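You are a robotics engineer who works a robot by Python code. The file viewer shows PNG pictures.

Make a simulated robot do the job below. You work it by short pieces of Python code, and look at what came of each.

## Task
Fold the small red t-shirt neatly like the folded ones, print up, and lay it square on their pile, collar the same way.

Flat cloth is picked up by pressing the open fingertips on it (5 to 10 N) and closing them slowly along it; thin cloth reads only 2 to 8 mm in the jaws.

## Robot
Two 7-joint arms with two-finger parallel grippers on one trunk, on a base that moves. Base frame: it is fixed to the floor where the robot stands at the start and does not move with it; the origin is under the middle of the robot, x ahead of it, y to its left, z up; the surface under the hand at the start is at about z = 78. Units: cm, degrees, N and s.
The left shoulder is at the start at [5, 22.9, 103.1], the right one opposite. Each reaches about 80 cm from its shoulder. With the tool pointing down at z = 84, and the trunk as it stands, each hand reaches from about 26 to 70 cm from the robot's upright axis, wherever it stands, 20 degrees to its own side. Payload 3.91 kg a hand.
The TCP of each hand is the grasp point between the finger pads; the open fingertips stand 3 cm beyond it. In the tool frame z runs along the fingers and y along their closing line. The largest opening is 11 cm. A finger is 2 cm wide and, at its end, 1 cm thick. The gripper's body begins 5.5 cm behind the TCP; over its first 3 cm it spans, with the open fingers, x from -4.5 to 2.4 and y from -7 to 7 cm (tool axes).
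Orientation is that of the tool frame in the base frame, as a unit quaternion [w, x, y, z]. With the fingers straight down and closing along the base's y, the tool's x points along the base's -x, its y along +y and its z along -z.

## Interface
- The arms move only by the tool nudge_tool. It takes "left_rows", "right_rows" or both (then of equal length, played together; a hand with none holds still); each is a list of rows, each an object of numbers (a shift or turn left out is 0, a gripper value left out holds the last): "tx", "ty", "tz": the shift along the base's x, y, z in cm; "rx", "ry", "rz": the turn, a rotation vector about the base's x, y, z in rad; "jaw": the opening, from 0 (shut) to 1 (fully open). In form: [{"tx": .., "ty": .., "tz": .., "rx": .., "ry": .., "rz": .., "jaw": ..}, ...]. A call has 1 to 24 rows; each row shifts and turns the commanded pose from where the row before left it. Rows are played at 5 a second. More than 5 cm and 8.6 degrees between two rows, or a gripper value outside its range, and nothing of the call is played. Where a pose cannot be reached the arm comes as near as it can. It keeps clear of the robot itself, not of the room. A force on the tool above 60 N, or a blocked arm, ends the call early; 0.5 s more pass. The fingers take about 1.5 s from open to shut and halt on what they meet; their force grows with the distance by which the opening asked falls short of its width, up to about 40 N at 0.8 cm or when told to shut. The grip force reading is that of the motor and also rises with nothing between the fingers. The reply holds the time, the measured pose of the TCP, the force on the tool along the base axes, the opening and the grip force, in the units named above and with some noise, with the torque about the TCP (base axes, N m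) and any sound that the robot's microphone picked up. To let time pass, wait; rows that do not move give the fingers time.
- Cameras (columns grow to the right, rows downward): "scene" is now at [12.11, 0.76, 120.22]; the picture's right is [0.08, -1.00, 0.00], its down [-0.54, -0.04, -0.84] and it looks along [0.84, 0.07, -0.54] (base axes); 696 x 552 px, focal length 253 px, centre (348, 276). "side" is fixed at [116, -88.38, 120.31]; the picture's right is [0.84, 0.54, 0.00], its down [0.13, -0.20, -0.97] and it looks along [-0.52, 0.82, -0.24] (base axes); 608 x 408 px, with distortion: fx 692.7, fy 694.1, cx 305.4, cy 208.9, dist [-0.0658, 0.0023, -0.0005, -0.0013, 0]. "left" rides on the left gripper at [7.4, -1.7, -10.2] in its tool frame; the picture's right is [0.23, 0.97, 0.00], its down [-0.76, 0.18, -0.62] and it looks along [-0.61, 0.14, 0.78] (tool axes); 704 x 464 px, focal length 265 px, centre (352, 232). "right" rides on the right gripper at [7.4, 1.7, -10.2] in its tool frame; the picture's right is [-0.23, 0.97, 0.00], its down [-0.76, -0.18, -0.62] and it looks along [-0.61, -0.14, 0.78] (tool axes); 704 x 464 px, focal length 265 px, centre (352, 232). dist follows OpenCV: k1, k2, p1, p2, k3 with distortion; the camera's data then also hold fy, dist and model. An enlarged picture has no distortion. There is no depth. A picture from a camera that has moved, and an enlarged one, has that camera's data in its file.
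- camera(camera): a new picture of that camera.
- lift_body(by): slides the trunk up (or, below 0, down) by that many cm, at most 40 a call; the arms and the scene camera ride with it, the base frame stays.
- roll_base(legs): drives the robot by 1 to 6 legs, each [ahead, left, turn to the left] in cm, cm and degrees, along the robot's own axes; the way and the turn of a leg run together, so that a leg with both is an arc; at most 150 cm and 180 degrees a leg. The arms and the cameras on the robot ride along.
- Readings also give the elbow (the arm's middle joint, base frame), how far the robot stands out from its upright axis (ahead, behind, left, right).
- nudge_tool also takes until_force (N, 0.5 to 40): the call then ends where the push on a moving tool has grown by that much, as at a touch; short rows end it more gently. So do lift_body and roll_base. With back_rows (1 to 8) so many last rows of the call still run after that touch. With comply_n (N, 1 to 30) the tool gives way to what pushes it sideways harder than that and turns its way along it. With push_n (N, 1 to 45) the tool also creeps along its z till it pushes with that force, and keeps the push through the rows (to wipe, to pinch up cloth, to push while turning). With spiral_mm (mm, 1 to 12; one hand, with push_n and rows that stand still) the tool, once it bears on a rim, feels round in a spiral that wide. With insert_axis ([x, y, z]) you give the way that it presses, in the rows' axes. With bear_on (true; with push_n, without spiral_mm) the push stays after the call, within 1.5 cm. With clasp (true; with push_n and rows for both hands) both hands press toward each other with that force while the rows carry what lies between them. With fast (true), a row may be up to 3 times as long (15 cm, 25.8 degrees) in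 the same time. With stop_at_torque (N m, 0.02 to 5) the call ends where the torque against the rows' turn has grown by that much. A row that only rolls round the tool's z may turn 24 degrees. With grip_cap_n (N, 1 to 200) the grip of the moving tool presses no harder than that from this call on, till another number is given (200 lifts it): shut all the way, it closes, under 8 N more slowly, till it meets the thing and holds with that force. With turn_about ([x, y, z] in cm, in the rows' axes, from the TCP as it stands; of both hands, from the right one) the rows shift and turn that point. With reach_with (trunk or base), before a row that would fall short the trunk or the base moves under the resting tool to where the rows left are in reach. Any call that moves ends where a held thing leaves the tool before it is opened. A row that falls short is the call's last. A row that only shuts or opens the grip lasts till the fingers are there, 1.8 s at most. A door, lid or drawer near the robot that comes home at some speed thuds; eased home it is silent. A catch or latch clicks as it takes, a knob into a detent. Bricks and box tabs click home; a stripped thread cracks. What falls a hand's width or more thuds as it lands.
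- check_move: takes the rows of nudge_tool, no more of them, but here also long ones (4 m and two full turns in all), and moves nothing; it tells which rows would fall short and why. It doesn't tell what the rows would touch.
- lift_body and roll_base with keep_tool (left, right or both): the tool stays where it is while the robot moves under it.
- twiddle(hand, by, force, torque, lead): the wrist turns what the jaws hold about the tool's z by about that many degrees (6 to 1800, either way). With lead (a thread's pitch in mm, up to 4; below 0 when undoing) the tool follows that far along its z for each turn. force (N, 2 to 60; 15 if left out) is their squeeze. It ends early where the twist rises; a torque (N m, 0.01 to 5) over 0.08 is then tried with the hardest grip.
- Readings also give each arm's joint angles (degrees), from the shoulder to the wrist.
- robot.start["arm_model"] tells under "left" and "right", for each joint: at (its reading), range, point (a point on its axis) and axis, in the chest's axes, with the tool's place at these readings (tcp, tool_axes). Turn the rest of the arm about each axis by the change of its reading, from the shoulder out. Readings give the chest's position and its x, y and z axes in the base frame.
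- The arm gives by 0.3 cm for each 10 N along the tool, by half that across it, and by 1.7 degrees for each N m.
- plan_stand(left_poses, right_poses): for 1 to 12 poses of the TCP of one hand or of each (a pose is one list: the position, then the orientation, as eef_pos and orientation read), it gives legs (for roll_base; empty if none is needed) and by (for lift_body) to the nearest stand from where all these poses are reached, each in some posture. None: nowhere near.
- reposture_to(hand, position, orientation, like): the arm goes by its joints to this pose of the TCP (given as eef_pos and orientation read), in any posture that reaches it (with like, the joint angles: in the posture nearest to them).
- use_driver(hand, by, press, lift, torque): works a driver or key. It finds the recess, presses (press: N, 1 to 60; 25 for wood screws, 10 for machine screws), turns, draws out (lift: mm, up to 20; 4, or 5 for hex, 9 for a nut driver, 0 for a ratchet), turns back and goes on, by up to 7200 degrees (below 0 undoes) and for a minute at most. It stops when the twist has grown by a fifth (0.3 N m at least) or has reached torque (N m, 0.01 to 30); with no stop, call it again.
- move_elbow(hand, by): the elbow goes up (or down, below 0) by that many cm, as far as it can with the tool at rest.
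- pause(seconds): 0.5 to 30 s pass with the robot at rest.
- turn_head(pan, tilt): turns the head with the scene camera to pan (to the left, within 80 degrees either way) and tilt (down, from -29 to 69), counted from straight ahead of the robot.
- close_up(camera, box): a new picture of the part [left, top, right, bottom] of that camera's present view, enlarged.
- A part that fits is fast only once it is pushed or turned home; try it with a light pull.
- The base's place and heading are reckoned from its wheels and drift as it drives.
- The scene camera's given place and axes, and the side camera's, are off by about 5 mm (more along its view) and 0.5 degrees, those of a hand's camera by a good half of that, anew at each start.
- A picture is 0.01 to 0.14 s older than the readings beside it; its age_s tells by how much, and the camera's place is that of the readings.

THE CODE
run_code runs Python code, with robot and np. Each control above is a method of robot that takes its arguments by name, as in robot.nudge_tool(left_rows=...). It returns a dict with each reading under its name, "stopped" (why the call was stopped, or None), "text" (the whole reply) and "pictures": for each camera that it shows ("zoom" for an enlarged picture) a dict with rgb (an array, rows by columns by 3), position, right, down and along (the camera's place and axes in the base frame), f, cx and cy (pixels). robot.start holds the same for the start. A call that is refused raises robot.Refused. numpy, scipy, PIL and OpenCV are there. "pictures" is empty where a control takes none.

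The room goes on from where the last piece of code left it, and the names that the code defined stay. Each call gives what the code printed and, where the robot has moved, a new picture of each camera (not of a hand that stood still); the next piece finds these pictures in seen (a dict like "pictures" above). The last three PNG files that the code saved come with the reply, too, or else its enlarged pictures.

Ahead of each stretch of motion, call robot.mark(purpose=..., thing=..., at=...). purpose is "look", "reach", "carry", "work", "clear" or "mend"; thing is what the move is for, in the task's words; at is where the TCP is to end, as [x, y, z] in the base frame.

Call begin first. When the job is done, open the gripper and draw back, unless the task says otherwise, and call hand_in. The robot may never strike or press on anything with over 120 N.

Request:
begin()

```text
The code runs in /workdir/runs/start0.
t: 0.0
left_eef_pos: [31.65, 15.1, 109.94]
left_orientation: [-0.004, 0.002, 1.0, -0.003]
left_ft_force: [0.0, 0.0, 0.0]
left_torque: [0.0, 0.0, 0.0]
left_opening: 11.02
left_grip_force: 0.1
left_joint angles: [145.7, 41.3, -104.2, 110.6, -42.9, 98.4, -112.5]
left_elbow: [19.29, 41.93, 123.11]
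right_eef_pos: [48.97, -16.64, 110.32]
right_orientation: [0.003, 0.002, 1.0, 0.001]
right_ft_force: [0.0, 0.0, 0.0]
right_torque: [0.0, 0.0, 0.0]
right_opening: 11.02
right_grip_force: 0.0
right_joint angles: [137.2, 25.1, -118.5, 72.7, -49.0, 98.2, -139.9]
right_elbow: [25.3, -34.39, 123.61]
trunk travel left (down, up): [-25.1, 25.2]
robot x, y, heading: [0.02, 0.3, 0.1]
stands out: [54.0, 30.0, 49.0, 42.0]
chest position: [-0.02, -0.0, 103.08]
chest axes: [[1.0, 0.0, 0.0], [0.0, 1.0, 0.0], [0.0, 0.0, 1.0]]
head pan, tilt: [4.7, 32.9]
at 0 s; pictures: scene, right, left, side
```

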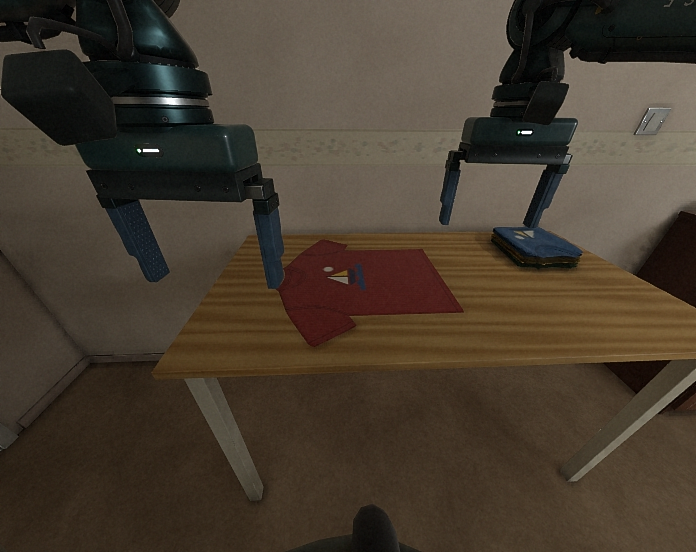

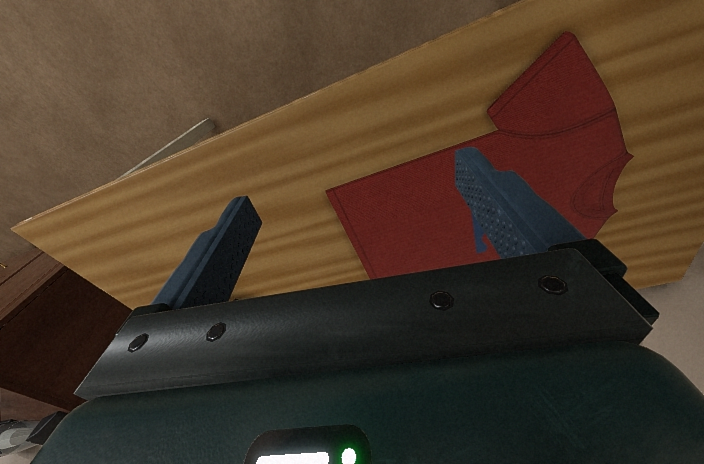

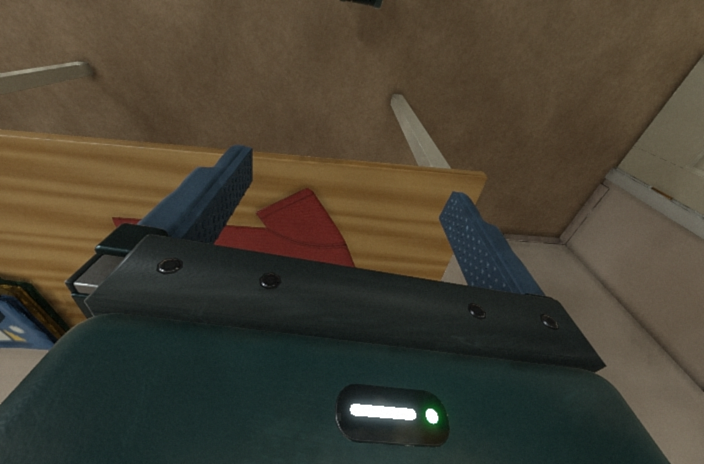

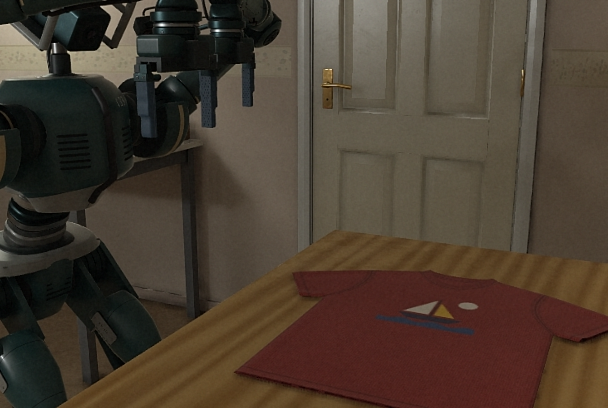

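```python
import numpy as np, cv2
from PIL import Image
print(robot.start.keys())
for k,v in robot.start['pictures'].items():
    print(k,{a:b for a,b in v.items() if a!='rgb'})
z1=robot.close_up(camera='scene',box=[260,220,480,360])
z2=robot.close_up(camera='scene',box=[478,205,598,285])
print(z2['text'])
print({a:b for a,b in z2['pictures']['zoom'].items() if a!='rgb'})
```

```text
dict_keys(['stopped', 'text', 't', 'left_eef_pos', 'left_orientation', 'left_ft_force', 'left_torque', 'left_opening', 'left_grip_force', 'left_joint angles', 'left_elbow', 'right_eef_pos', 'right_orientation', 'right_ft_force', 'right_torque', 'right_opening', 'right_grip_force', 'right_joint angles', 'right_elbow', 'trunk travel left (down, up)', 'robot x, y, heading', 'stands out', 'chest position', 'chest axes', 'head pan, tilt', 'pictures', 'arm_model'])
scene {'position': array([ 12.11,   0.76, 120.22]), 'right': array([ 0.0828, -0.9966,  0.    ]), 'down': array([-0.5416, -0.045 , -0.8394]), 'along': array([ 0.8365,  0.0695, -0.5435]), 'f': 253.1, 'cx': 348.0, 'cy': 276.0, 'age_s': 0.104}
right {'position': array([ 41.56, -14.86, 120.4 ]), 'right': array([0.2311, 0.9729, 0.0037]), 'down': array([ 0.757 , -0.1822,  0.6274]), 'along': array([ 0.611 , -0.1422, -0.7787]), 'f': 265.1, 'cx': 352.0, 'cy': 232.0, 'age_s': 0.077}
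left {'position': array([ 24.4 ,  13.49, 120.23]), 'right': array([-0.2243,  0.9745, -0.0024]), 'down': array([0.7667, 0.1779, 0.6169]), 'along': array([ 0.6016,  0.1365, -0.7871]), 'f': 265.1, 'cx': 352.0, 'cy': 232.0, 'age_s': 0.102}
side {'position': array([116.  , -88.38, 120.31]), 'right': array([0.8423, 0.5391, 0.    ]), 'down': array([ 0.1292, -0.2019, -0.9709]), 'along': array([-0.5234,  0.8177, -0.2397]), 'f': 692.7, 'cx': 305.4, 'cy': 208.9, 'fy': 694.1, 'dist': array([-0.0658,  0.0023, -0.0005, -0.0013,  0.    ]), 'model': 'radial', 'age_s': 0.1}
5.80 times; it has an f, cx and cy of its own
{'position': array([ 12.11,   0.76, 120.22]), 'right': array([ 0.0828, -0.9966,  0.    ]), 'down': array([-0.5416, -0.045 , -0.8394]), 'along': array([ 0.8365,  0.0695, -0.5435]), 'f': 1468.1, 'cx': -754.0, 'cy': 455.8, 'age_s': 0.104}
at 0 s; pictures: 002_zoom.png, 003_zoom.png
```

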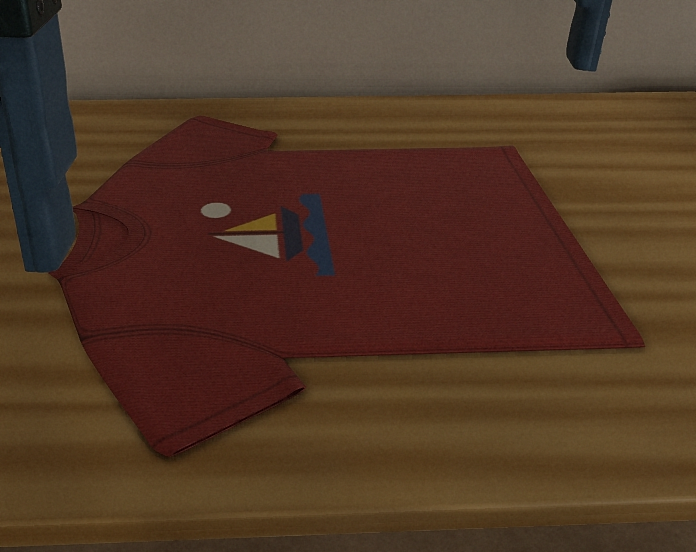

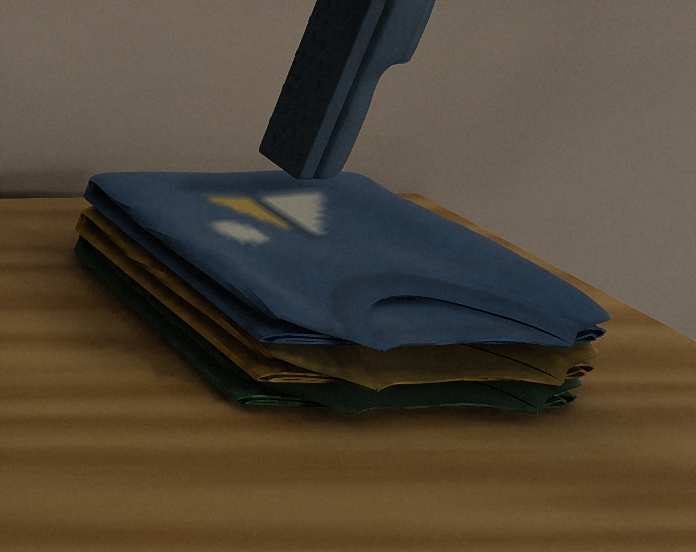

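```python
def ray(c,u,v):
    x=(u-c['cx'])/c['f']; y=(v-c['cy'])/c.get('fy',c['f'])
    if 'dist' in c and c['dist'] is not None:
        K=np.array([[c['f'],0,c['cx']],[0,c.get('fy',c['f']),c['cy']],[0,0,1]])
        p=cv2.undistortPoints(np.array([[[u,v]]],float),K,np.array(c['dist']))[0,0]; x,y=p
    d=np.array(c['along'])+x*np.array(c['right'])+y*np.array(c['down'])
    return np.array(c['position'],float),d/np.linalg.norm(d)
def hit(c,u,v,z=78):
    p,d=ray(c,u,v); return p+d*(z-p[2])/d[2]
def proj(c,P):
    P=np.asarray(P,float); q=P-np.array(c['position'])
    Z=q@np.array(c['along']); x=q@np.array(c['right'])/Z; y=q@np.array(c['down'])/Z
    if 'dist' in c and c['dist'] is not None:
        k1,k2,p1,p2,k3=c['dist']; r2=x*x+y*y; s=1+k1*r2+k2*r2**2+k3*r2**3
        x,y=x*s+2*p1*x*y+p2*(r2+2*x*x), y*s+p1*(r2+2*y*y)+2*p2*x*y
    u=c['cx']+c['f']*x; v=c['cy']+c.get('fy',c['f'])*y
    return np.stack([np.where(Z>0,u,-1e4),np.where(Z>0,v,-1e4)],-1)
def tri(obs):
    A=np.zeros((3,3));b=np.zeros(3)
    for c,u,v in obs:
        p,d=ray(c,u,v);M=np.eye(3)-np.outer(d,d);A+=M;b+=M@p
    X=np.linalg.solve(A,b)
    return X,[float(np.linalg.norm(np.cross(X-ray(c,u,v)[0],ray(c,u,v)[1]))) for c,u,v in obs]
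def top(c,x0,x1,y0,y1,z=78,s=12,gain=1.6,grid=5,name=None):
    xs=np.arange(x1,x0,-1/s); ys=np.arange(y1,y0,-1/s)
    X,Y=np.meshgrid(xs,ys,indexing='ij')
    uv=proj(c,np.stack([X,Y,np.full_like(X,z)],-1)).astype(np.float32)
    im=cv2.remap(c['rgb'],uv[...,0]-0.5,uv[...,1]-0.5,cv2.INTER_CUBIC)
    im=np.clip(im.astype(float)*gain,0,255).astype(np.uint8).copy()
    if grid:
        ov=im.copy()
        for x in np.arange(np.ceil(x0/grid)*grid,x1,grid):
            r=int(round((x1-x)*s)); cv2.line(ov,(0,r),(im.shape[1],r),(255,255,255),1)
        for y in np.arange(np.ceil(y0/grid)*grid,y1,grid):
            r=int(round((y1-y)*s)); cv2.line(ov,(r,0),(r,im.shape[0]),(255,255,255),1)
        im=cv2.addWeighted(im,0.75,ov,0.25,0)
        for x in np.arange(np.ceil(x0/grid)*grid,x1,grid):
            r=int(round((x1-x)*s)); cv2.putText(im,'%g'%x,(2,r-2),0,0.4,(255,255,255),1)
        for y in np.arange(np.ceil(y0/grid)*grid,y1,grid):
            r=int(round((y1-y)*s)); cv2.putText(im,'%g'%y,(r+2,12),0,0.4,(255,255,255),1)
    if name: Image.fromarray(im).save(name)
    return im
np.set_printoptions(precision=2,suppress=True)
S0=robot.start['pictures']
Z1=z1['pictures']['zoom'];Z2=z2['pictures']['zoom']
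top(S0['scene'],35,115,-80,45,s=8,name='a.png')
top(Z1,40,105,-25,35,s=14,name='b.png')
top(S0['side'],40,105,-25,35,s=14,name='c.png')
for n,(u,v) in dict(hemN=(645,346),hemF=(514,146),pitN=(287,357),pitF=(272,150),slN1=(304,388),slN2=(168,457),slF1=(276,134),slF2=(197,116),shN=(83,341),shF=(127,162)).items():
    print(n,hit(Z1,u,v))
```

```text
hemN [ 62.85 -24.26  78.  ]
hemF [ 97.62 -19.61  78.  ]
pitN [59.2  4.  78. ]
pitF [94.28  8.33 78.  ]
slN1 [55.89  2.48 78.  ]
slN2 [48.54 11.28 78.  ]
slF1 [98.48  8.22 78.  ]
slF2 [102.74  18.49  78.  ]
shN [59.74 20.43 78.  ]
shF [90.01 24.26 78.  ]
at 0 s; pictures: a.png, b.png, c.png
```

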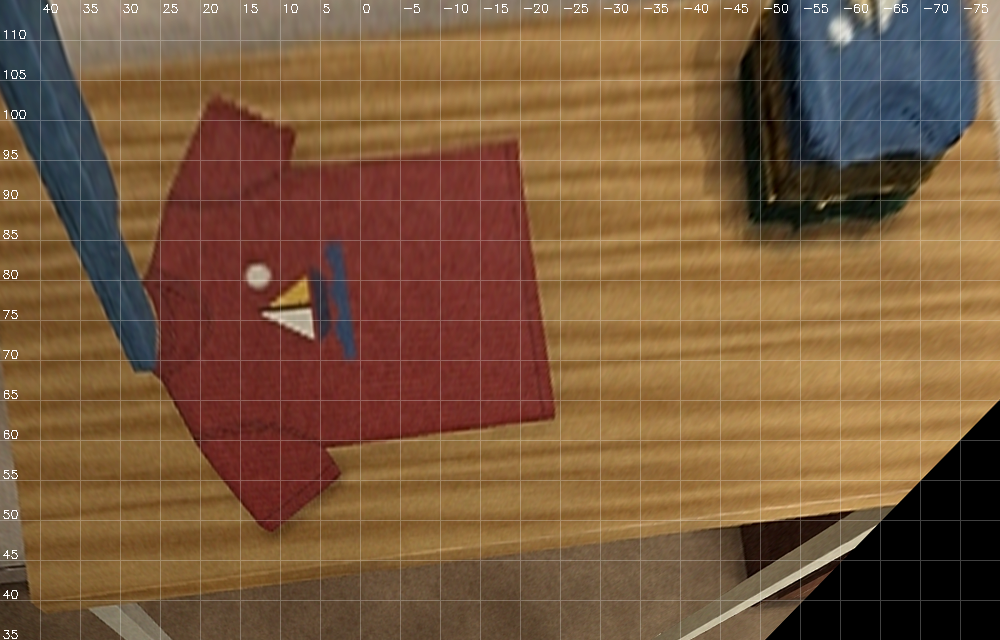

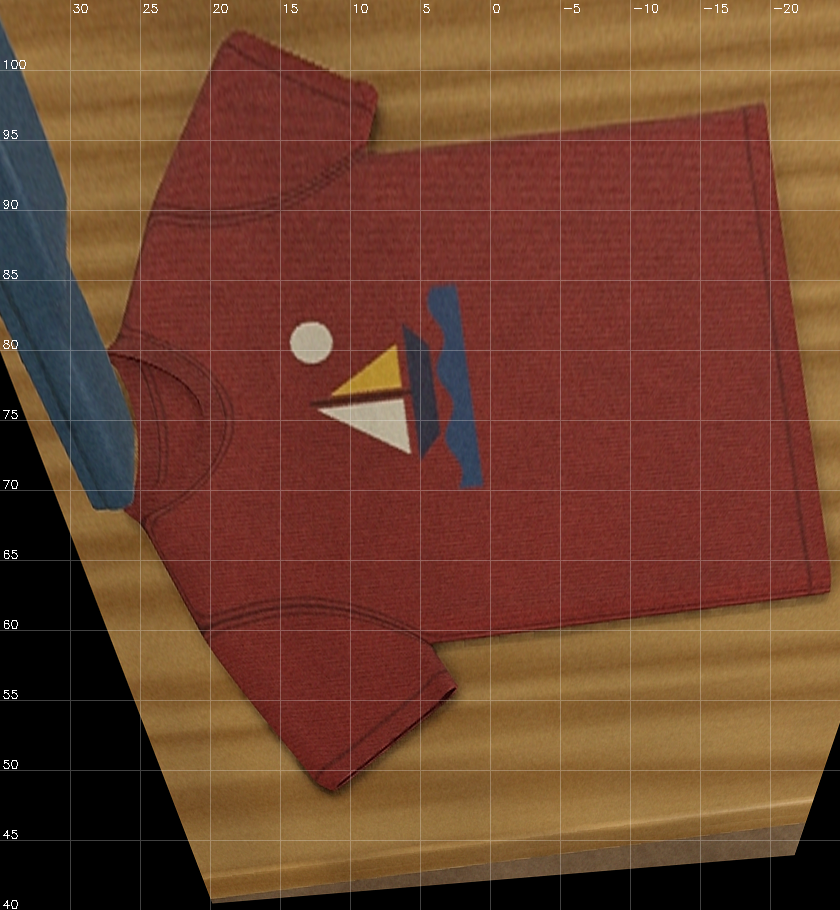

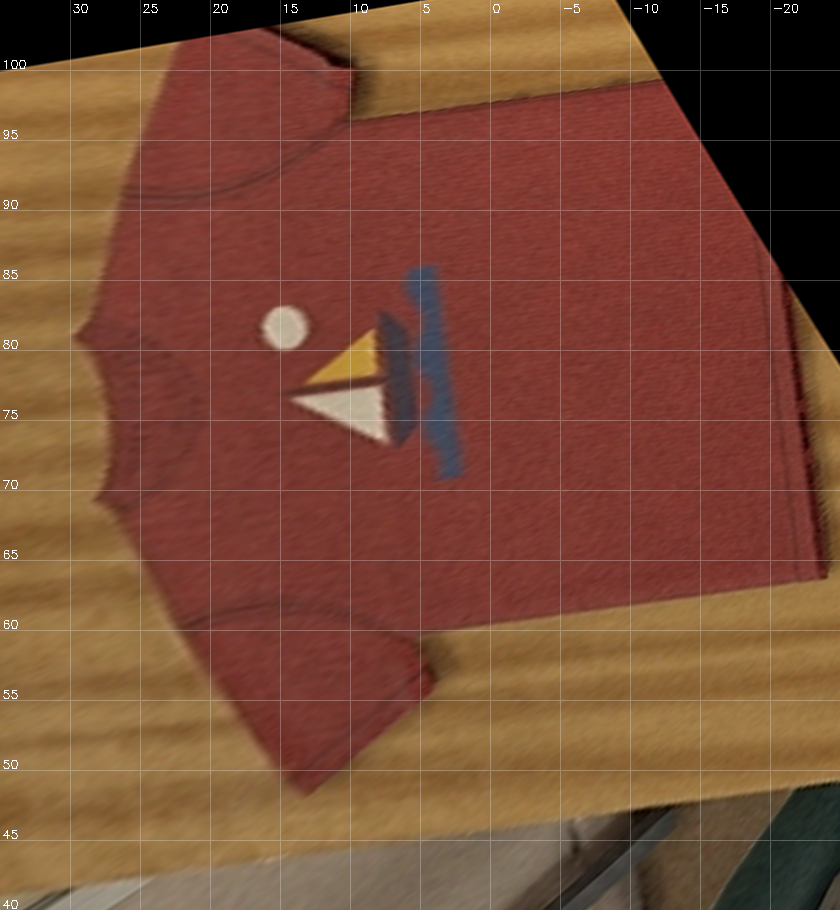

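```python
def bright(c,name,g=2.2,sc=1.5):
    im=np.clip(255*(c['rgb']/255.*g)**0.9,0,255).astype(np.uint8)
    if sc!=1: im=cv2.resize(im,None,fx=sc,fy=sc,interpolation=cv2.INTER_CUBIC)
    Image.fromarray(im).save(name)
def zoom(cam,box): return robot.close_up(camera=cam,box=box)['pictures']['zoom']
bright(Z2,'a.png',sc=2)
ZL=zoom('left',[0,255,117,365]); bright(ZL,'b.png',sc=1.3)
ZR=zoom('right',[420,10,680,260]); bright(ZR,'c.png',g=1.6,sc=1.3)
```

```text
at 0 s; pictures: a.png, b.png, c.png
```

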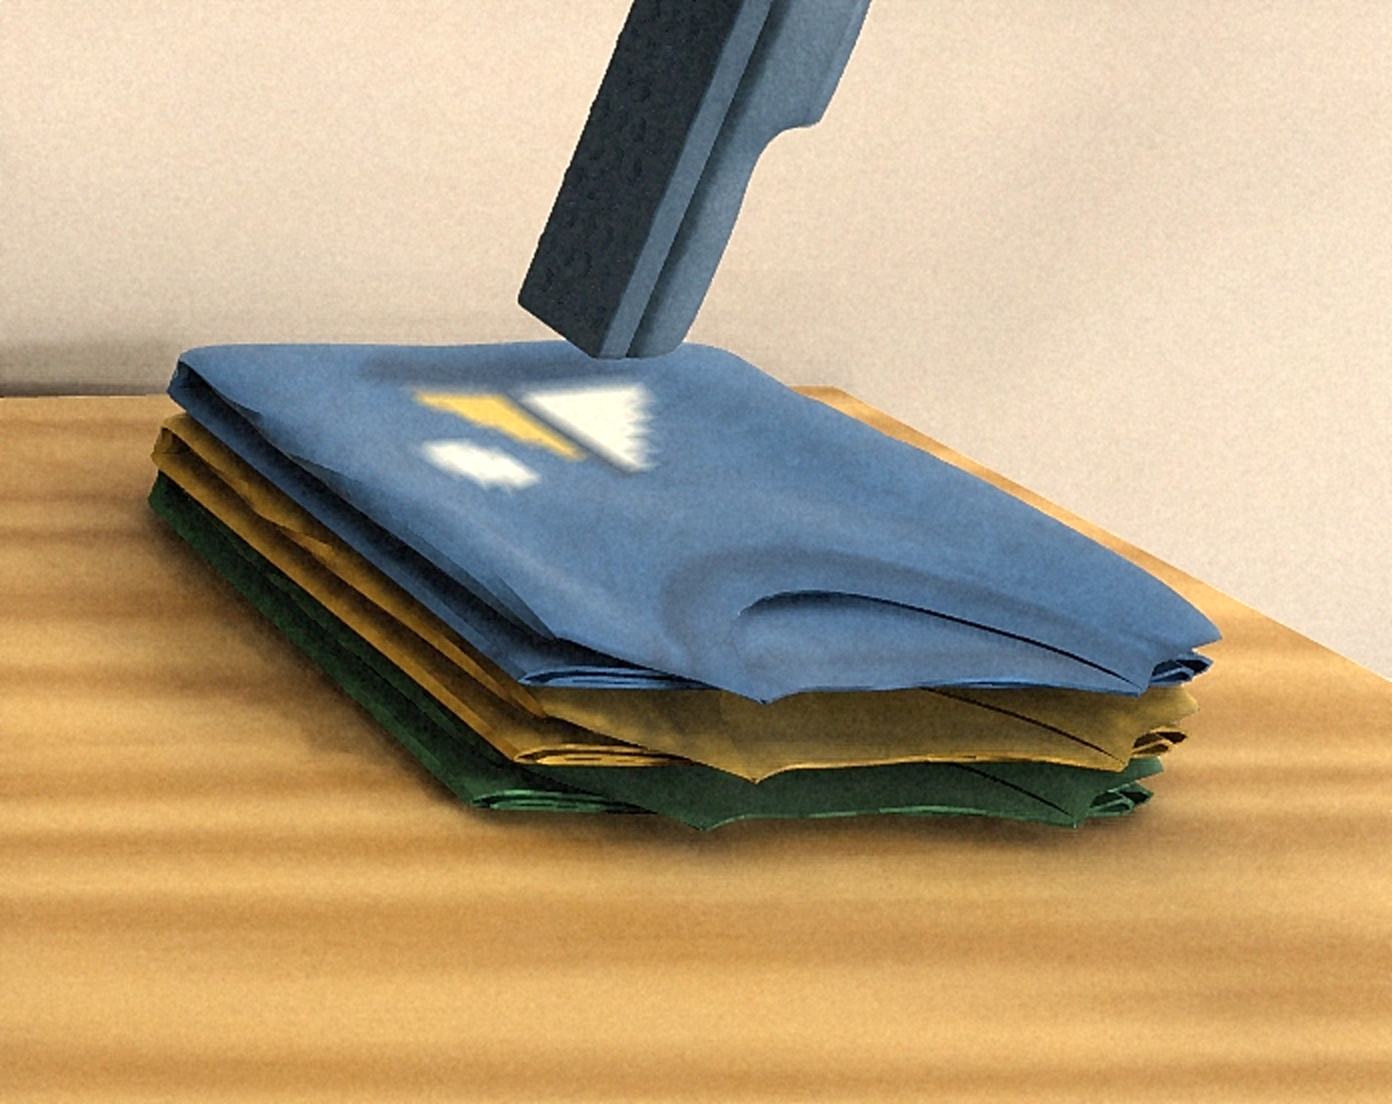

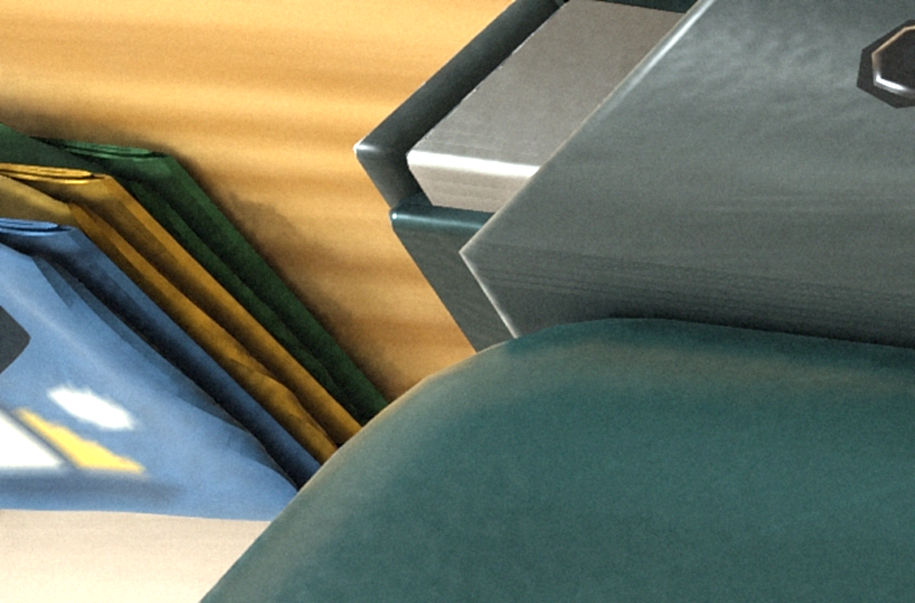

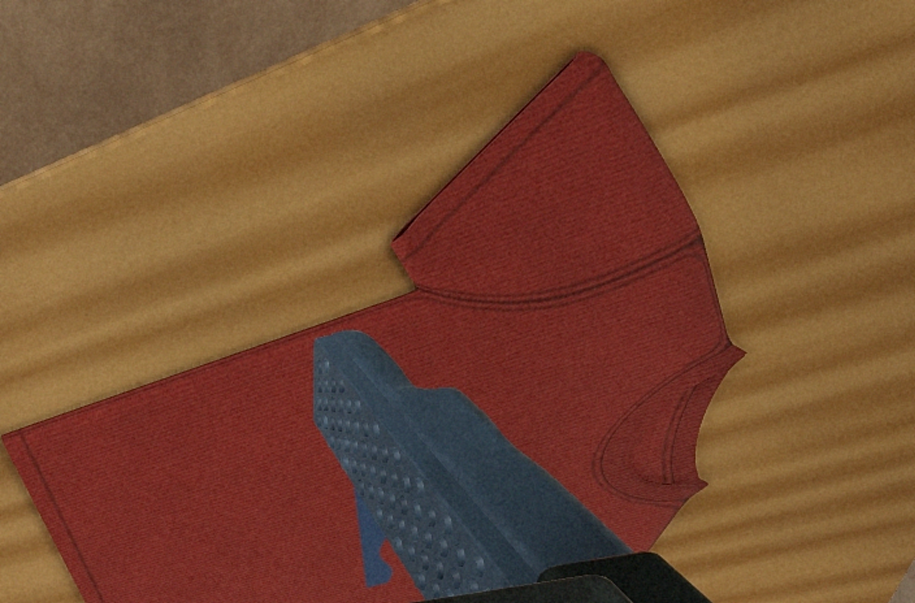

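```python
for n,(u,v,z) in dict(gNL=(470,805,78.3),gNR=(1152,798,78.5),gFL=(150,505,78.5),gC1=(705,828,78.8),gC2=(1078,826,78.8),
    yNL=(515,760,80),yNR=(1188,738,80.3),yFL=(153,462,80.6),
    bNL=(522,682,82.3),bNR=(1212,665,82.6),bFL=(170,390,83),bFLt=(185,352,84.3),bFR=(725,350,84.3),bC1=(765,702,82.3),bC2=(1145,693,82.3),bS1=(555,640,83.2),bS2=(1220,637,83.2),
    tFR=(835,387,78),tF=(0,397,78),tR=(1392,683,78)).items():
    print(n,hit(Z2,u/2,v/2,z))
sc=S0['scene']
for n,(u,v) in dict(tNL=(152,374),tFL=(248,235),tN=(696,354)).items(): print(n,hit(sc,u,v))
# triangulate some pile points with left cam
for n,a,b in [('bNL',(522,682),(77,228)),('yNL',(515,760),(108,177)),('gNL',(470,805),(168,154)),('sun',(481,464),(91,408))]:
    print(n,tri([(Z2,a[0]/2,a[1]/2),(ZL,b[0]/1.3,b[1]/1.3)]))
for n,a,b in [('hemN',(645,346),(2,436)),('pitN',(287,357),(416,290)),('slN2',(168,457),(585,51))]:
    print(n,tri([(Z1,*a),(ZR,b[0]/1.3,b[1]/1.3)]), hit(ZR,b[0]/1.3,b[1]/1.3,78.3))
print('hemN side',tri([(Z1,645,346),(S0['side'],234,373),(ZR,2/1.3,436/1.3)]))
print('sun side',tri([(Z1,216,210),(S0['side'],468,306)]))
print(robot.start['arm_model'])
```

```text
gNL [ 86.63 -48.29  78.3 ]
gNR [ 88.24 -67.13  78.5 ]
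gFL [105.68 -46.8   78.5 ]
gC1 [ 85.   -53.47  78.8 ]
gC2 [ 85.94 -63.63  78.8 ]
yNL [ 86.21 -48.68  80.  ]
yNR [ 88.46 -67.37  80.3 ]
yFL [104.37 -45.77  80.6 ]
bNL [ 86.39 -48.12  82.3 ]
bNR [ 88.36 -66.84  82.6 ]
bFL [104.6  -45.68  83.  ]
bFLt [104.59 -45.75  84.3 ]
bFR [106.2  -63.01  84.3 ]
bC1 [ 85.76 -54.04  82.3 ]
bC2 [ 87.13 -64.49  82.3 ]
bS1 [ 87.19 -49.03  83.2 ]
bS2 [ 88.86 -67.09  83.2 ]
tFR [119.32 -76.24  78.  ]
tF [115.85 -45.51  78.  ]
tR [ 96.92 -79.71  78.  ]
tNL [39.46 40.81 78.  ]
tFL [104.47  49.51  78.  ]
tN [ 53.34 -68.43  78.  ]
bNL (array([ 87.16, -48.63,  82.55]), [0.5890625368310384, 0.5890625368310033])
yNL (array([ 86.16, -48.65,  80.7 ]), [0.6172088025803371, 0.6172088025803277])
gNL (array([ 87.09, -48.6 ,  78.7 ]), [0.6022092578739775, 0.6022092578739584])
sun (array([ 99.49, -52.89,  83.67]), [0.642615413560481, 0.6426154135604673])
hemN (array([ 65.48, -25.58,  75.8 ]), [0.015783247836145067, 0.01578324783615885]) [ 64.13 -24.99  78.3 ]
pitN (array([60.27,  4.3 , 77.33]), [0.32186006481838164, 0.32186006481837787]) [60.05  4.18 78.3 ]
slN2 (array([49.09, 11.63, 77.67]), [0.3091419510472894, 0.30914195104728903]) [49.14 11.57 78.3 ]
hemN side (array([ 63.95, -24.69,  77.91]), [0.6368258721208468, 0.4008476846981599, 0.4941222270616899])
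sun side (array([81.7 , 13.23, 77.98]), [0.6294346273596253, 0.6294346273596543])
{'left': {'at': [145.68, 41.27, -104.16, 110.59, -42.91, 98.4, -112.54], 'range': [[-66.0, 170.0], [-23.0, 147.0], [-147.0, 147.0], [2.0, 144.0], [-164.0, 164.0], [-115.0, 115.0], [-172.0, 172.0]], 'point': [[5.0, 16.46, 0.0], [5.0, 22.9, 0.0], [8.94, 29.03, 5.77], [19.26, 41.89, 20.02], [24.08, 33.84, 22.87], [31.78, 15.19, 25.87], [31.74, 15.17, 20.37]], 'axis': [[0.0, -1.0, 0.0], [-0.8259, 0.0, 0.5639], [-0.4238, -0.6597, -0.6207], [0.7098, 0.1838, -0.68], [-0.3777, 0.9141, -0.1471], [0.9247, 0.3806, -0.009], [0.0079, 0.0044, 1.0]], 'slides': [False, False, False, False, False, False, False], 'tcp': [31.63, 15.11, 6.87], 'tool_axes': [[-1.0, 0.0029, 0.0079], [0.0029, 1.0, -0.0045], [-0.0079, -0.0044, -1.0]]}, 'right': {'at': [137.19, 25.08, -118.47, 72.74, -49.03, 98.24, -139.86], 'range': [[-66.0, 170.0], [-23.0, 147.0], [-147.0, 147.0], [2.0, 144.0], [-164.0, 164.0], [-115.0, 115.0], [-172.0, 172.0]], 'point': [[5.0, -16.46, 0.0], [5.0, -22.9, 0.0], [10.72, -26.84, 6.18], [25.29, -34.45, 20.5], [33.38, -29.64, 23.23], [48.86, -16.69, 26.26], [48.89, -16.68, 20.76]], 'axis': [[0.0, -1.0, 0.0], [0.7336, 0.0, -0.6795], [0.6155, -0.4238, 0.6645], [-0.5076, 0.4318, 0.7456], [0.7584, 0.6345, 0.1488], [-0.6415, 0.7671, -0.0016], [0.0053, 0.0023, -1.0]], 'slides': [False, False, False, False, False, False, False], 'tcp': [48.96, -16.65, 7.26], 'tool_axes': [[-1.0, 0.0042, -0.0053], [0.0042, 1.0, 0.0024], [0.0053, 0.0023, -1.0]]}}
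at 0 s; pictures: none, as the robot has not moved
```

```python
a=top(Z2,80,112,-74,-42,z=83.7,s=22,gain=2.2,grid=2)
b=top(ZL,80,112,-74,-42,z=83.7,s=22,gain=2.2,grid=2)
Image.fromarray(np.hstack([a,b])).save('a.png')
ZS1=zoom('side',[220,240,430,400]);ZS2=zoom('side',[398,240,608,400])
bright(ZS1,'b.png',g=1.7,sc=1.5);bright(ZS2,'c.png',g=1.7,sc=1.5)
print({a:b for a,b in ZS1.items() if a!='rgb'},ZS1['rgb'].shape)
```

```text
{'position': array([116.  , -88.38, 120.31]), 'right': array([0.84, 0.54, 0.  ]), 'down': array([ 0.13, -0.2 , -0.97]), 'along': array([-0.52,  0.82, -0.24]), 'f': 1759.5, 'cx': 253.2, 'cy': -78.9, 'age_s': 0.1} (410, 608, 3)
at 0 s; pictures: a.png, b.png, c.png
```

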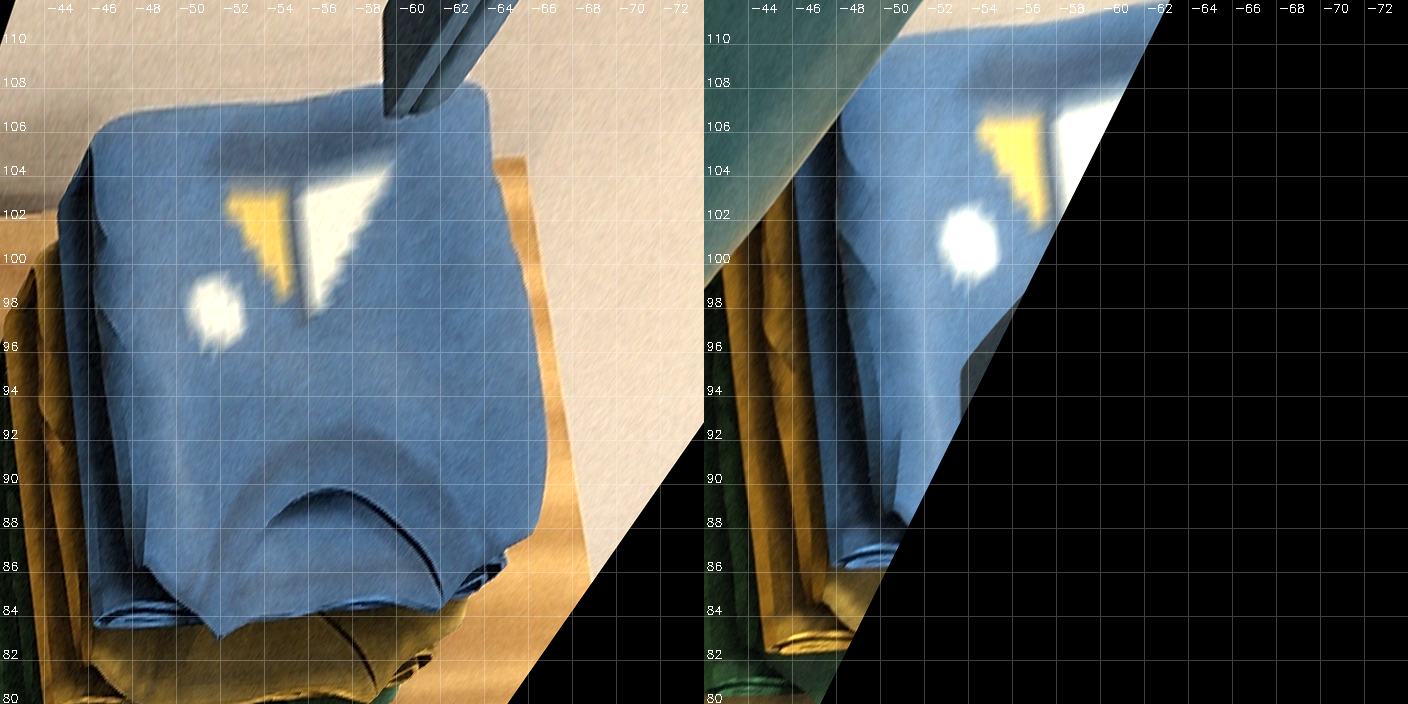

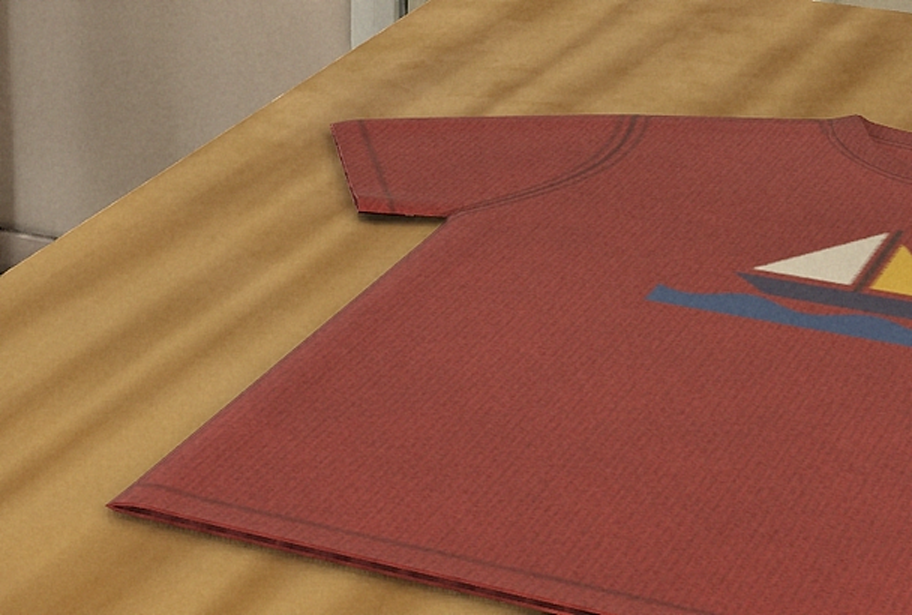

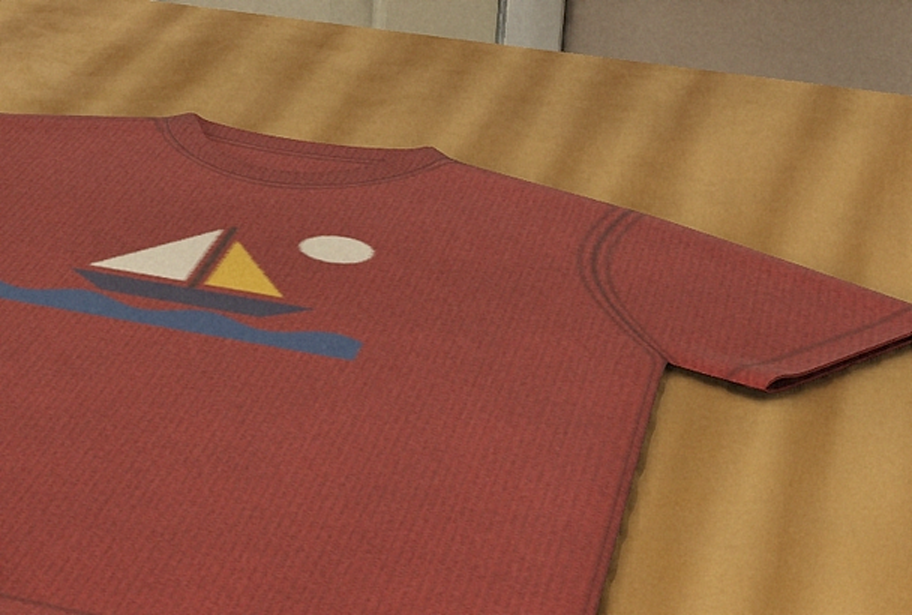

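```python
from scipy.spatial.transform import Rotation as Rot
ZB=zoom('side',[0,30,300,408]); 
im=np.clip(S0['side']['rgb']*2.2,0,255).astype(np.uint8); im=cv2.resize(im,None,fx=2,fy=2,interpolation=cv2.INTER_CUBIC)
for z in range(50,121,10):
    for x in (0,10,20,30):
        u,v=proj(S0['side'],[x,0,z])*2; cv2.circle(im,(int(u),int(v)),3,(0,255,255),-1); cv2.putText(im,f'{x},{z}',(int(u)+3,int(v)),0,0.4,(255,255,0),1)
Image.fromarray(im).save('a.png')
R0=Rot.from_quat([0,1,0,0]) # fingers down, closing along y
def ori(yaw,tilt=0,tiltdir=0):
    # yaw about z of the home orientation, then fingers tilted by 'tilt' toward azimuth tiltdir
    a=np.radians(tiltdir); ax=np.array([np.sin(a),-np.cos(a),0])
    return Rot.from_rotvec(ax*np.radians(tilt))*Rot.from_euler('z',yaw,degrees=True)*R0
def q(R): x,y,z,w=R.as_quat(); return [float(w),float(x),float(y),float(z)]
def Rq(qq): return Rot.from_quat([qq[1],qq[2],qq[3],qq[0]])
print(ori(0,30,0).as_matrix())
for tilt in (0,20,35,50):
  for yl,yr in((-90+7,90+7),(90+7,-90+7)):
    r=robot.plan_stand(left_poses=[[106,-48,88]+q(ori(yl,tilt,7))],right_poses=[[108,-63,88]+q(ori(yr,tilt,7))])
    print(tilt,yl,yr,r['text'])
```

```text
[[-0.87  0.    0.5 ]
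 [ 0.    1.    0.  ]
 [-0.5   0.   -0.87]]
0 -83 97 legs: [[97.5, -105.0, 0.0], [0.0, 0.0, 60.0]]
by: 0.0
0 97 -83 legs: [[97.5, -105.0, 0.0], [0.0, 0.0, 60.0]]
by: 0.0
20 -83 97 legs: [[90.0, -105.0, 0.0], [0.0, 0.0, 60.0]]
by: 0.0
20 97 -83 legs: [[90.0, -105.0, 0.0], [0.0, 0.0, 60.0]]
by: 0.0
35 -83 97 legs: [[90.0, -105.0, 0.0], [0.0, 0.0, 60.0]]
by: 0.0
35 97 -83 legs: [[90.0, -105.0, 0.0], [0.0, 0.0, 60.0]]
by: 0.0
50 -83 97 legs: [[37.5, -52.5, 0.0]]
by: 0.0
50 97 -83 legs: [[37.5, -52.5, 0.0]]
by: 0.0
at 0 s; pictures: scene, side, a.png
```

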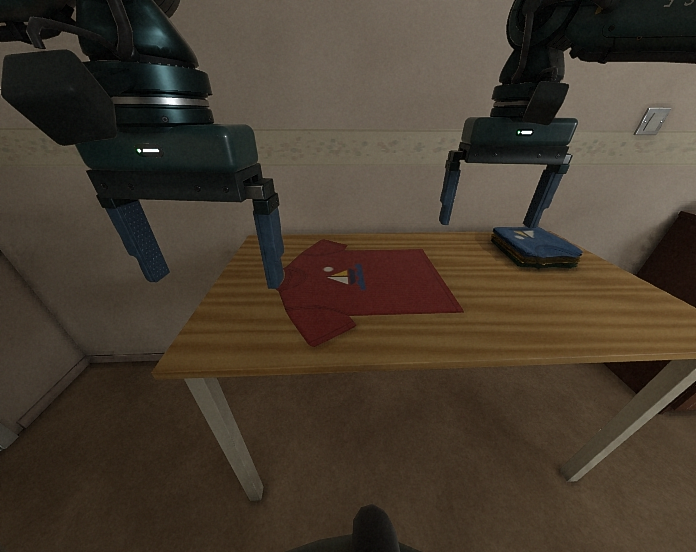

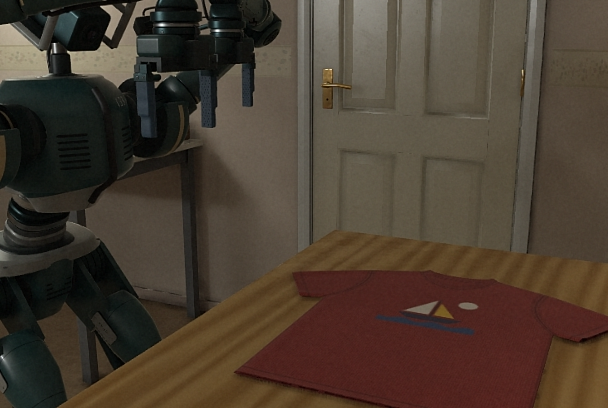

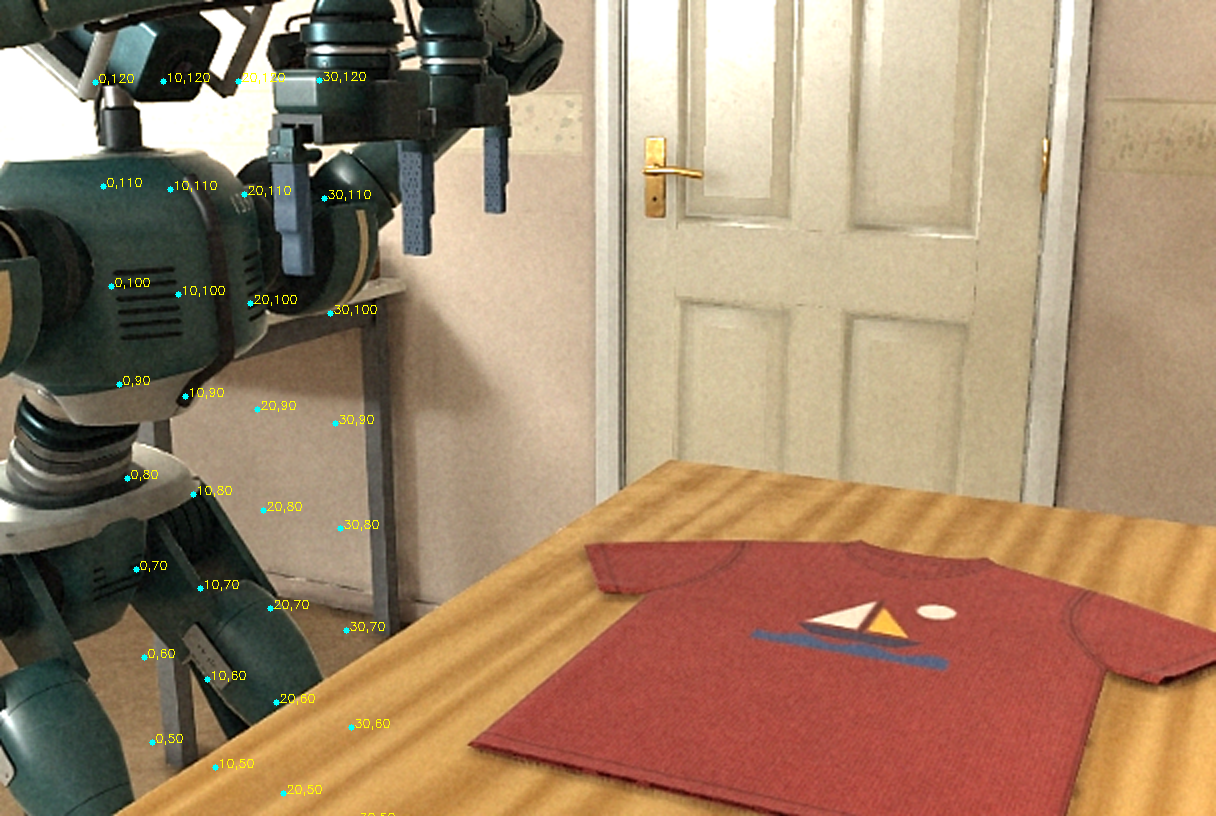

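```python
LAST=robot.start
def pose(h,r=None):
    r=r or LAST
    return np.array(r[h+'_eef_pos'],float),Rq(r[h+'_orientation'])
def mkrow(dp,dR,jaw=None):
    rv=dR.as_rotvec()
    d=dict(tx=float(dp[0]),ty=float(dp[1]),tz=float(dp[2]),rx=float(rv[0]),ry=float(rv[1]),rz=float(rv[2]))
    if jaw is not None: d['jaw']=float(jaw)
    return d
def longrows(h,poses,r=None):
    p,R=pose(h,r); rows=[]
    for P,RR in poses:
        P=np.array(P,float); rows.append(mkrow(P-p,RR*R.inv())); p,R=P,RR
    return rows
def test(seqL,seqR):
    kw={}
    if seqL: kw['left_rows']=longrows('left',seqL)
    if seqR: kw['right_rows']=longrows('right',seqR)
    r=robot.check_move(**kw); print(r['text']); return r
def sym(seq,Y=21.2):
    L=[([x,Y,z],ori(90,abs(t),0 if t>0 else 180)) for x,z,t in seq]
    R=[([x,-Y,z],ori(-90,abs(t),0 if t>0 else 180)) for x,z,t in seq]
    return L,R
for ub in (18,22,26):
    print('---- axis at u',ub)
    seq=[(68.3,92,0),(68.3,81,0),(72,92,0),(79,100,0),(65,91,20),(52,81,35),(48,84,35),(60,92,10),(69,90,0),(69,81,0),(64,92,0),(53,98,0),(58,89,-20),(70,81,-30),(74,84,-30)]
    r=test(*sym([(x-ub,z,t) for x,z,t in seq]))
print(r.keys())
```

```text
---- axis at u 18
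left hand would fall short: row 6, 7, 8 (row 6: joint 4 at its end (1 is at the shoulder); short by 4.1 cm and 4.0 degrees; another posture of the arm reaches the last pose; with reach_with the robot looks for a place from which the rows are in reach)
right hand would fall short: row 6, 7, 8 (row 6: joint 4 at its end (1 is at the shoulder); short by 4.1 cm and 4.0 degrees; another posture of the arm reaches the last pose; with reach_with the robot looks for a place from which the rows are in reach)
---- axis at u 22
left hand would fall short: row 6, 7, 8 (row 6: joint 4 at its end (1 is at the shoulder); short by 8.1 cm and 8.0 degrees; another posture of the arm reaches the last pose; with reach_with the robot looks for a place from which the rows are in reach)
right hand would fall short: row 6, 7, 8 (row 6: joint 4 at its end (1 is at the shoulder); short by 8.2 cm and 8.0 degrees; another posture of the arm reaches the last pose; with reach_with the robot looks for a place from which the rows are in reach)
---- axis at u 26
left hand would fall short: row 6, 7, 8 (row 6: joint 4 at its end (1 is at the shoulder); short by 11.8 cm and 11.0 degrees; another posture of the arm reaches the last pose; with reach_with the robot looks for a place from which the rows are in reach)
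right hand would fall short: row 6, 7, 8 (row 6: joint 4 at its end (1 is at the shoulder); short by 11.8 cm and 11.0 degrees; another posture of the arm reaches the last pose; with reach_with the robot looks for a place from which the rows are in reach)
dict_keys(['stopped', 'text', 'left hand would fall short', 'right hand would fall short', 'pictures'])
at 0 s; pictures: scene, side
```

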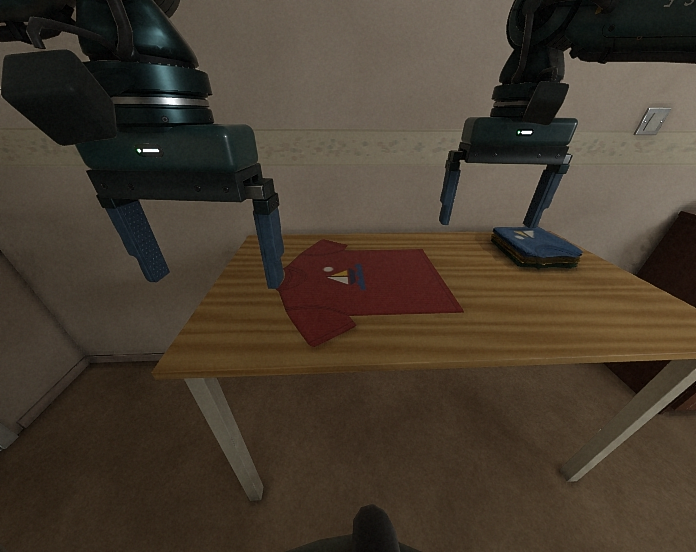

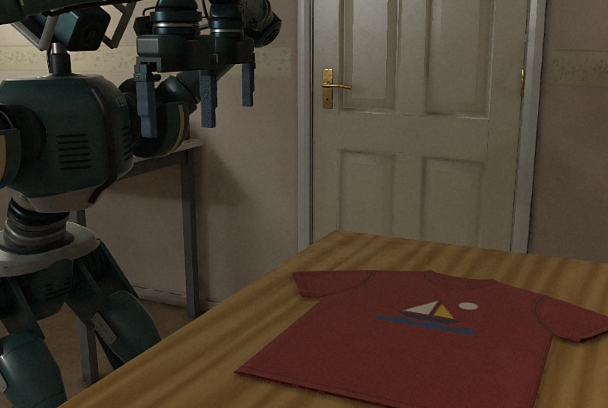

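```python
for dz in (10,16):
  for ub in (16,20,24):
    print('---- axis at u',ub,'trunk',dz)
    seq=[(68.3,92,0),(68.3,81,0),(72,92,0),(79,100,0),(65,91,20),(53,81,35),(49,84,35),(60,92,10),(70,90,0),(70,81,0),(65,92,0),(54,98,0),(59,89,-20),(71,81,-30),(75,84,-30)]
    L,R=sym([(x-ub,z-dz,t) for x,z,t in seq])
    r=test(L,None)
```

```text
---- axis at u 16 trunk 10
left hand would fall short: row 7, 14, 15 (row 7: joint 4, 5 at its end (1 is at the shoulder); short by 0.9 cm and 0.0 degrees; no clear posture reaches the last pose from here; it does with the base 10.0 cm ahead and 0.0 to the left; it does with the tool turned by [0.0, -30.0, 0.0] degrees about the base axes; with reach_with the robot looks for a place from which the rows are in reach)
---- axis at u 20 trunk 10
left hand would fall short: row 6, 7, 8 (row 6: joint 4, 5 at its end (1 is at the shoulder); short by 0.8 cm and 1.0 degrees; another posture of the arm reaches the last pose; with reach_with the robot looks for a place from which the rows are in reach)
---- axis at u 24 trunk 10
left hand would fall short: row 6, 7, 8 (row 6: joint 4 at its end (1 is at the shoulder); short by 5.9 cm and 6.0 degrees; another posture of the arm reaches the last pose; with reach_with the robot looks for a place from which the rows are in reach)
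---- axis at u 16 trunk 16
left hand would fall short: row 6, 7, 14, 15 (row 6: joint 5 at its end (1 is at the shoulder); short by 1.7 cm and 2.0 degrees; no clear posture reaches the last pose from here; it does with the base 10.0 cm ahead and 0.0 to the left; it does with the tool turned by [0.0, -30.0, 0.0] degrees about the base axes; with reach_with the robot looks for a place from which the rows are in reach)
---- axis at u 20 trunk 16
left hand would fall short: row 6, 7, 15 (row 6: joint 5 at its end (1 is at the shoulder); short by 3.3 cm and 3.0 degrees; the last pose is in reach with the trunk moved by -5.0 cm; with reach_with the robot looks for a place from which the rows are in reach)
---- axis at u 24 trunk 16
left hand would fall short: row 6, 7, 8 (row 6: joint 5 at its end (1 is at the shoulder); short by 4.9 cm and 5.0 degrees; another posture of the arm reaches the last pose; with reach_with the robot looks for a place from which the rows are in reach)
at 0 s; pictures: scene, side
```

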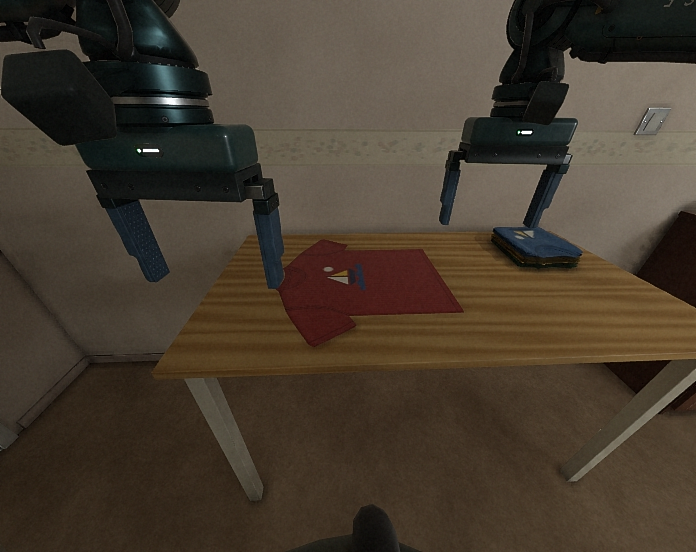

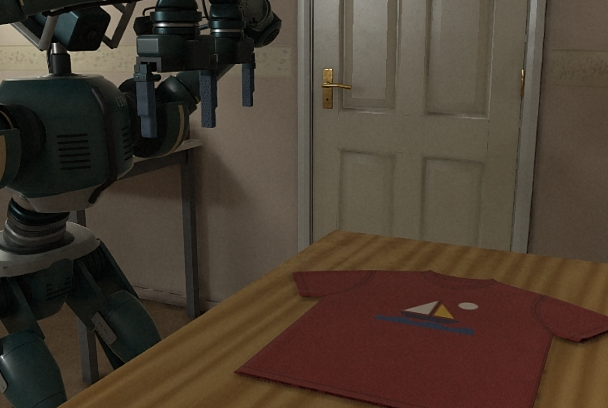

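```python
from scipy.spatial.transform import Slerp
from scipy.interpolate import PchipInterpolator
TH=7.4
U=np.array([np.cos(np.radians(TH)),np.sin(np.radians(TH)),0]);V=np.array([-U[1],U[0],0])
def W(u,v,z): return u*U+v*V+np.array([0,0,z])
def T(p): p=np.asarray(p,float); return np.array([p@U,p@V,p[2]])
def O(h,tilt=0,yaw=0): return ori((90 if h=='left' else -90)+TH+yaw,tilt,TH)
def status(r=None):
    r=r or LAST
    print('t',r['t'],'stopped',r['stopped'],'base',r.get('robot x, y, heading'),'chest z',r['chest position'][2])
    for h in ('left','right'):
        p,R=pose(h,r); zt=R.apply([0,0,1])
        print(h,'uvz',T(p),'fingers',T(zt),'F',T(r[h+'_ft_force']),'open',r[h+'_opening'],'grip',r[h+'_grip_force'],'j',r[h+'_joint angles'])
def path(h,wps,ns,smooth=True):
    # wps: list of (pos,R,jaw cm or None); ns rows per segment
    p,R=pose(h); P=[p]+[np.array(w[0],float) for w in wps]; Rs=Rot.concatenate([R]+[w[1] for w in wps])
    ts=np.concatenate([[0],np.cumsum(ns)]); t=np.arange(ts[-1]+1)
    PP=PchipInterpolator(ts,np.array(P))(t) if smooth and len(P)>2 else np.stack([np.interp(t,ts,np.array(P)[:,i]) for i in range(3)],1)
    RR=Slerp(ts,Rs)(t); rows=[]
    j0=LAST[h+'_opening']; J=[None]*len(t)
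    for k,w in enumerate(wps):
        if len(w)>2 and w[2] is not None:
            for i in range(ts[k]+1,ts[k+1]+1): J[i]=j0+(w[2]-j0)*(i-ts[k])/ns[k]
            j0=w[2]
    for i in range(1,len(t)):
        rows.append(mkrow(PP[i]-PP[i-1],RR[i]*RR[i-1].inv(),None if J[i] is None else float(np.clip(J[i]/11,0,1))))
    return rows
def go(L=None,R=None,ns=None,smooth=True,dry=False,**kw):
    global LAST
    a={}
    if L: a['left_rows']=path('left',L,ns,smooth)
    if R: a['right_rows']=path('right',R,ns,smooth)
    c=robot.check_move(**a)
    bad=any('short' in k and v for k,v in c.items() if k not in('text','pictures'))
    if dry or bad:
        print('CHECK:',c['text']); return None
    LAST=robot.nudge_tool(**a,**kw); status(); return LAST
for n,p in dict(hemN=[64,-24.7,78],pitN=[60,4.2,78],hemF=[99.3,-19.9,78],cN=[69.3,26.8,78],cF=[81,28,78]).items(): print(n,T(p))
seq=[(68.8,92,0),(68.8,81,0),(72,92,5),(77,100,10),(66,92,20),(54,81,30),(50,84,30),(52,92,10)]
L,R=sym([(x-13,z-8,t) for x,z,t in seq]); r=test(L,R); print(r)
```

```text
hemN [ 60.29 -32.74  78.  ]
pitN [60.04 -3.56 78.  ]
hemF [ 95.91 -32.52  78.  ]
cN [72.17 17.65 78.  ]
cF [83.93 17.33 78.  ]
every row is in reach
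{'stopped': None, 'text': 'every row is in reach', 'every row is in reach': '', 'pictures': {}}
at 0 s; pictures: scene, side
```

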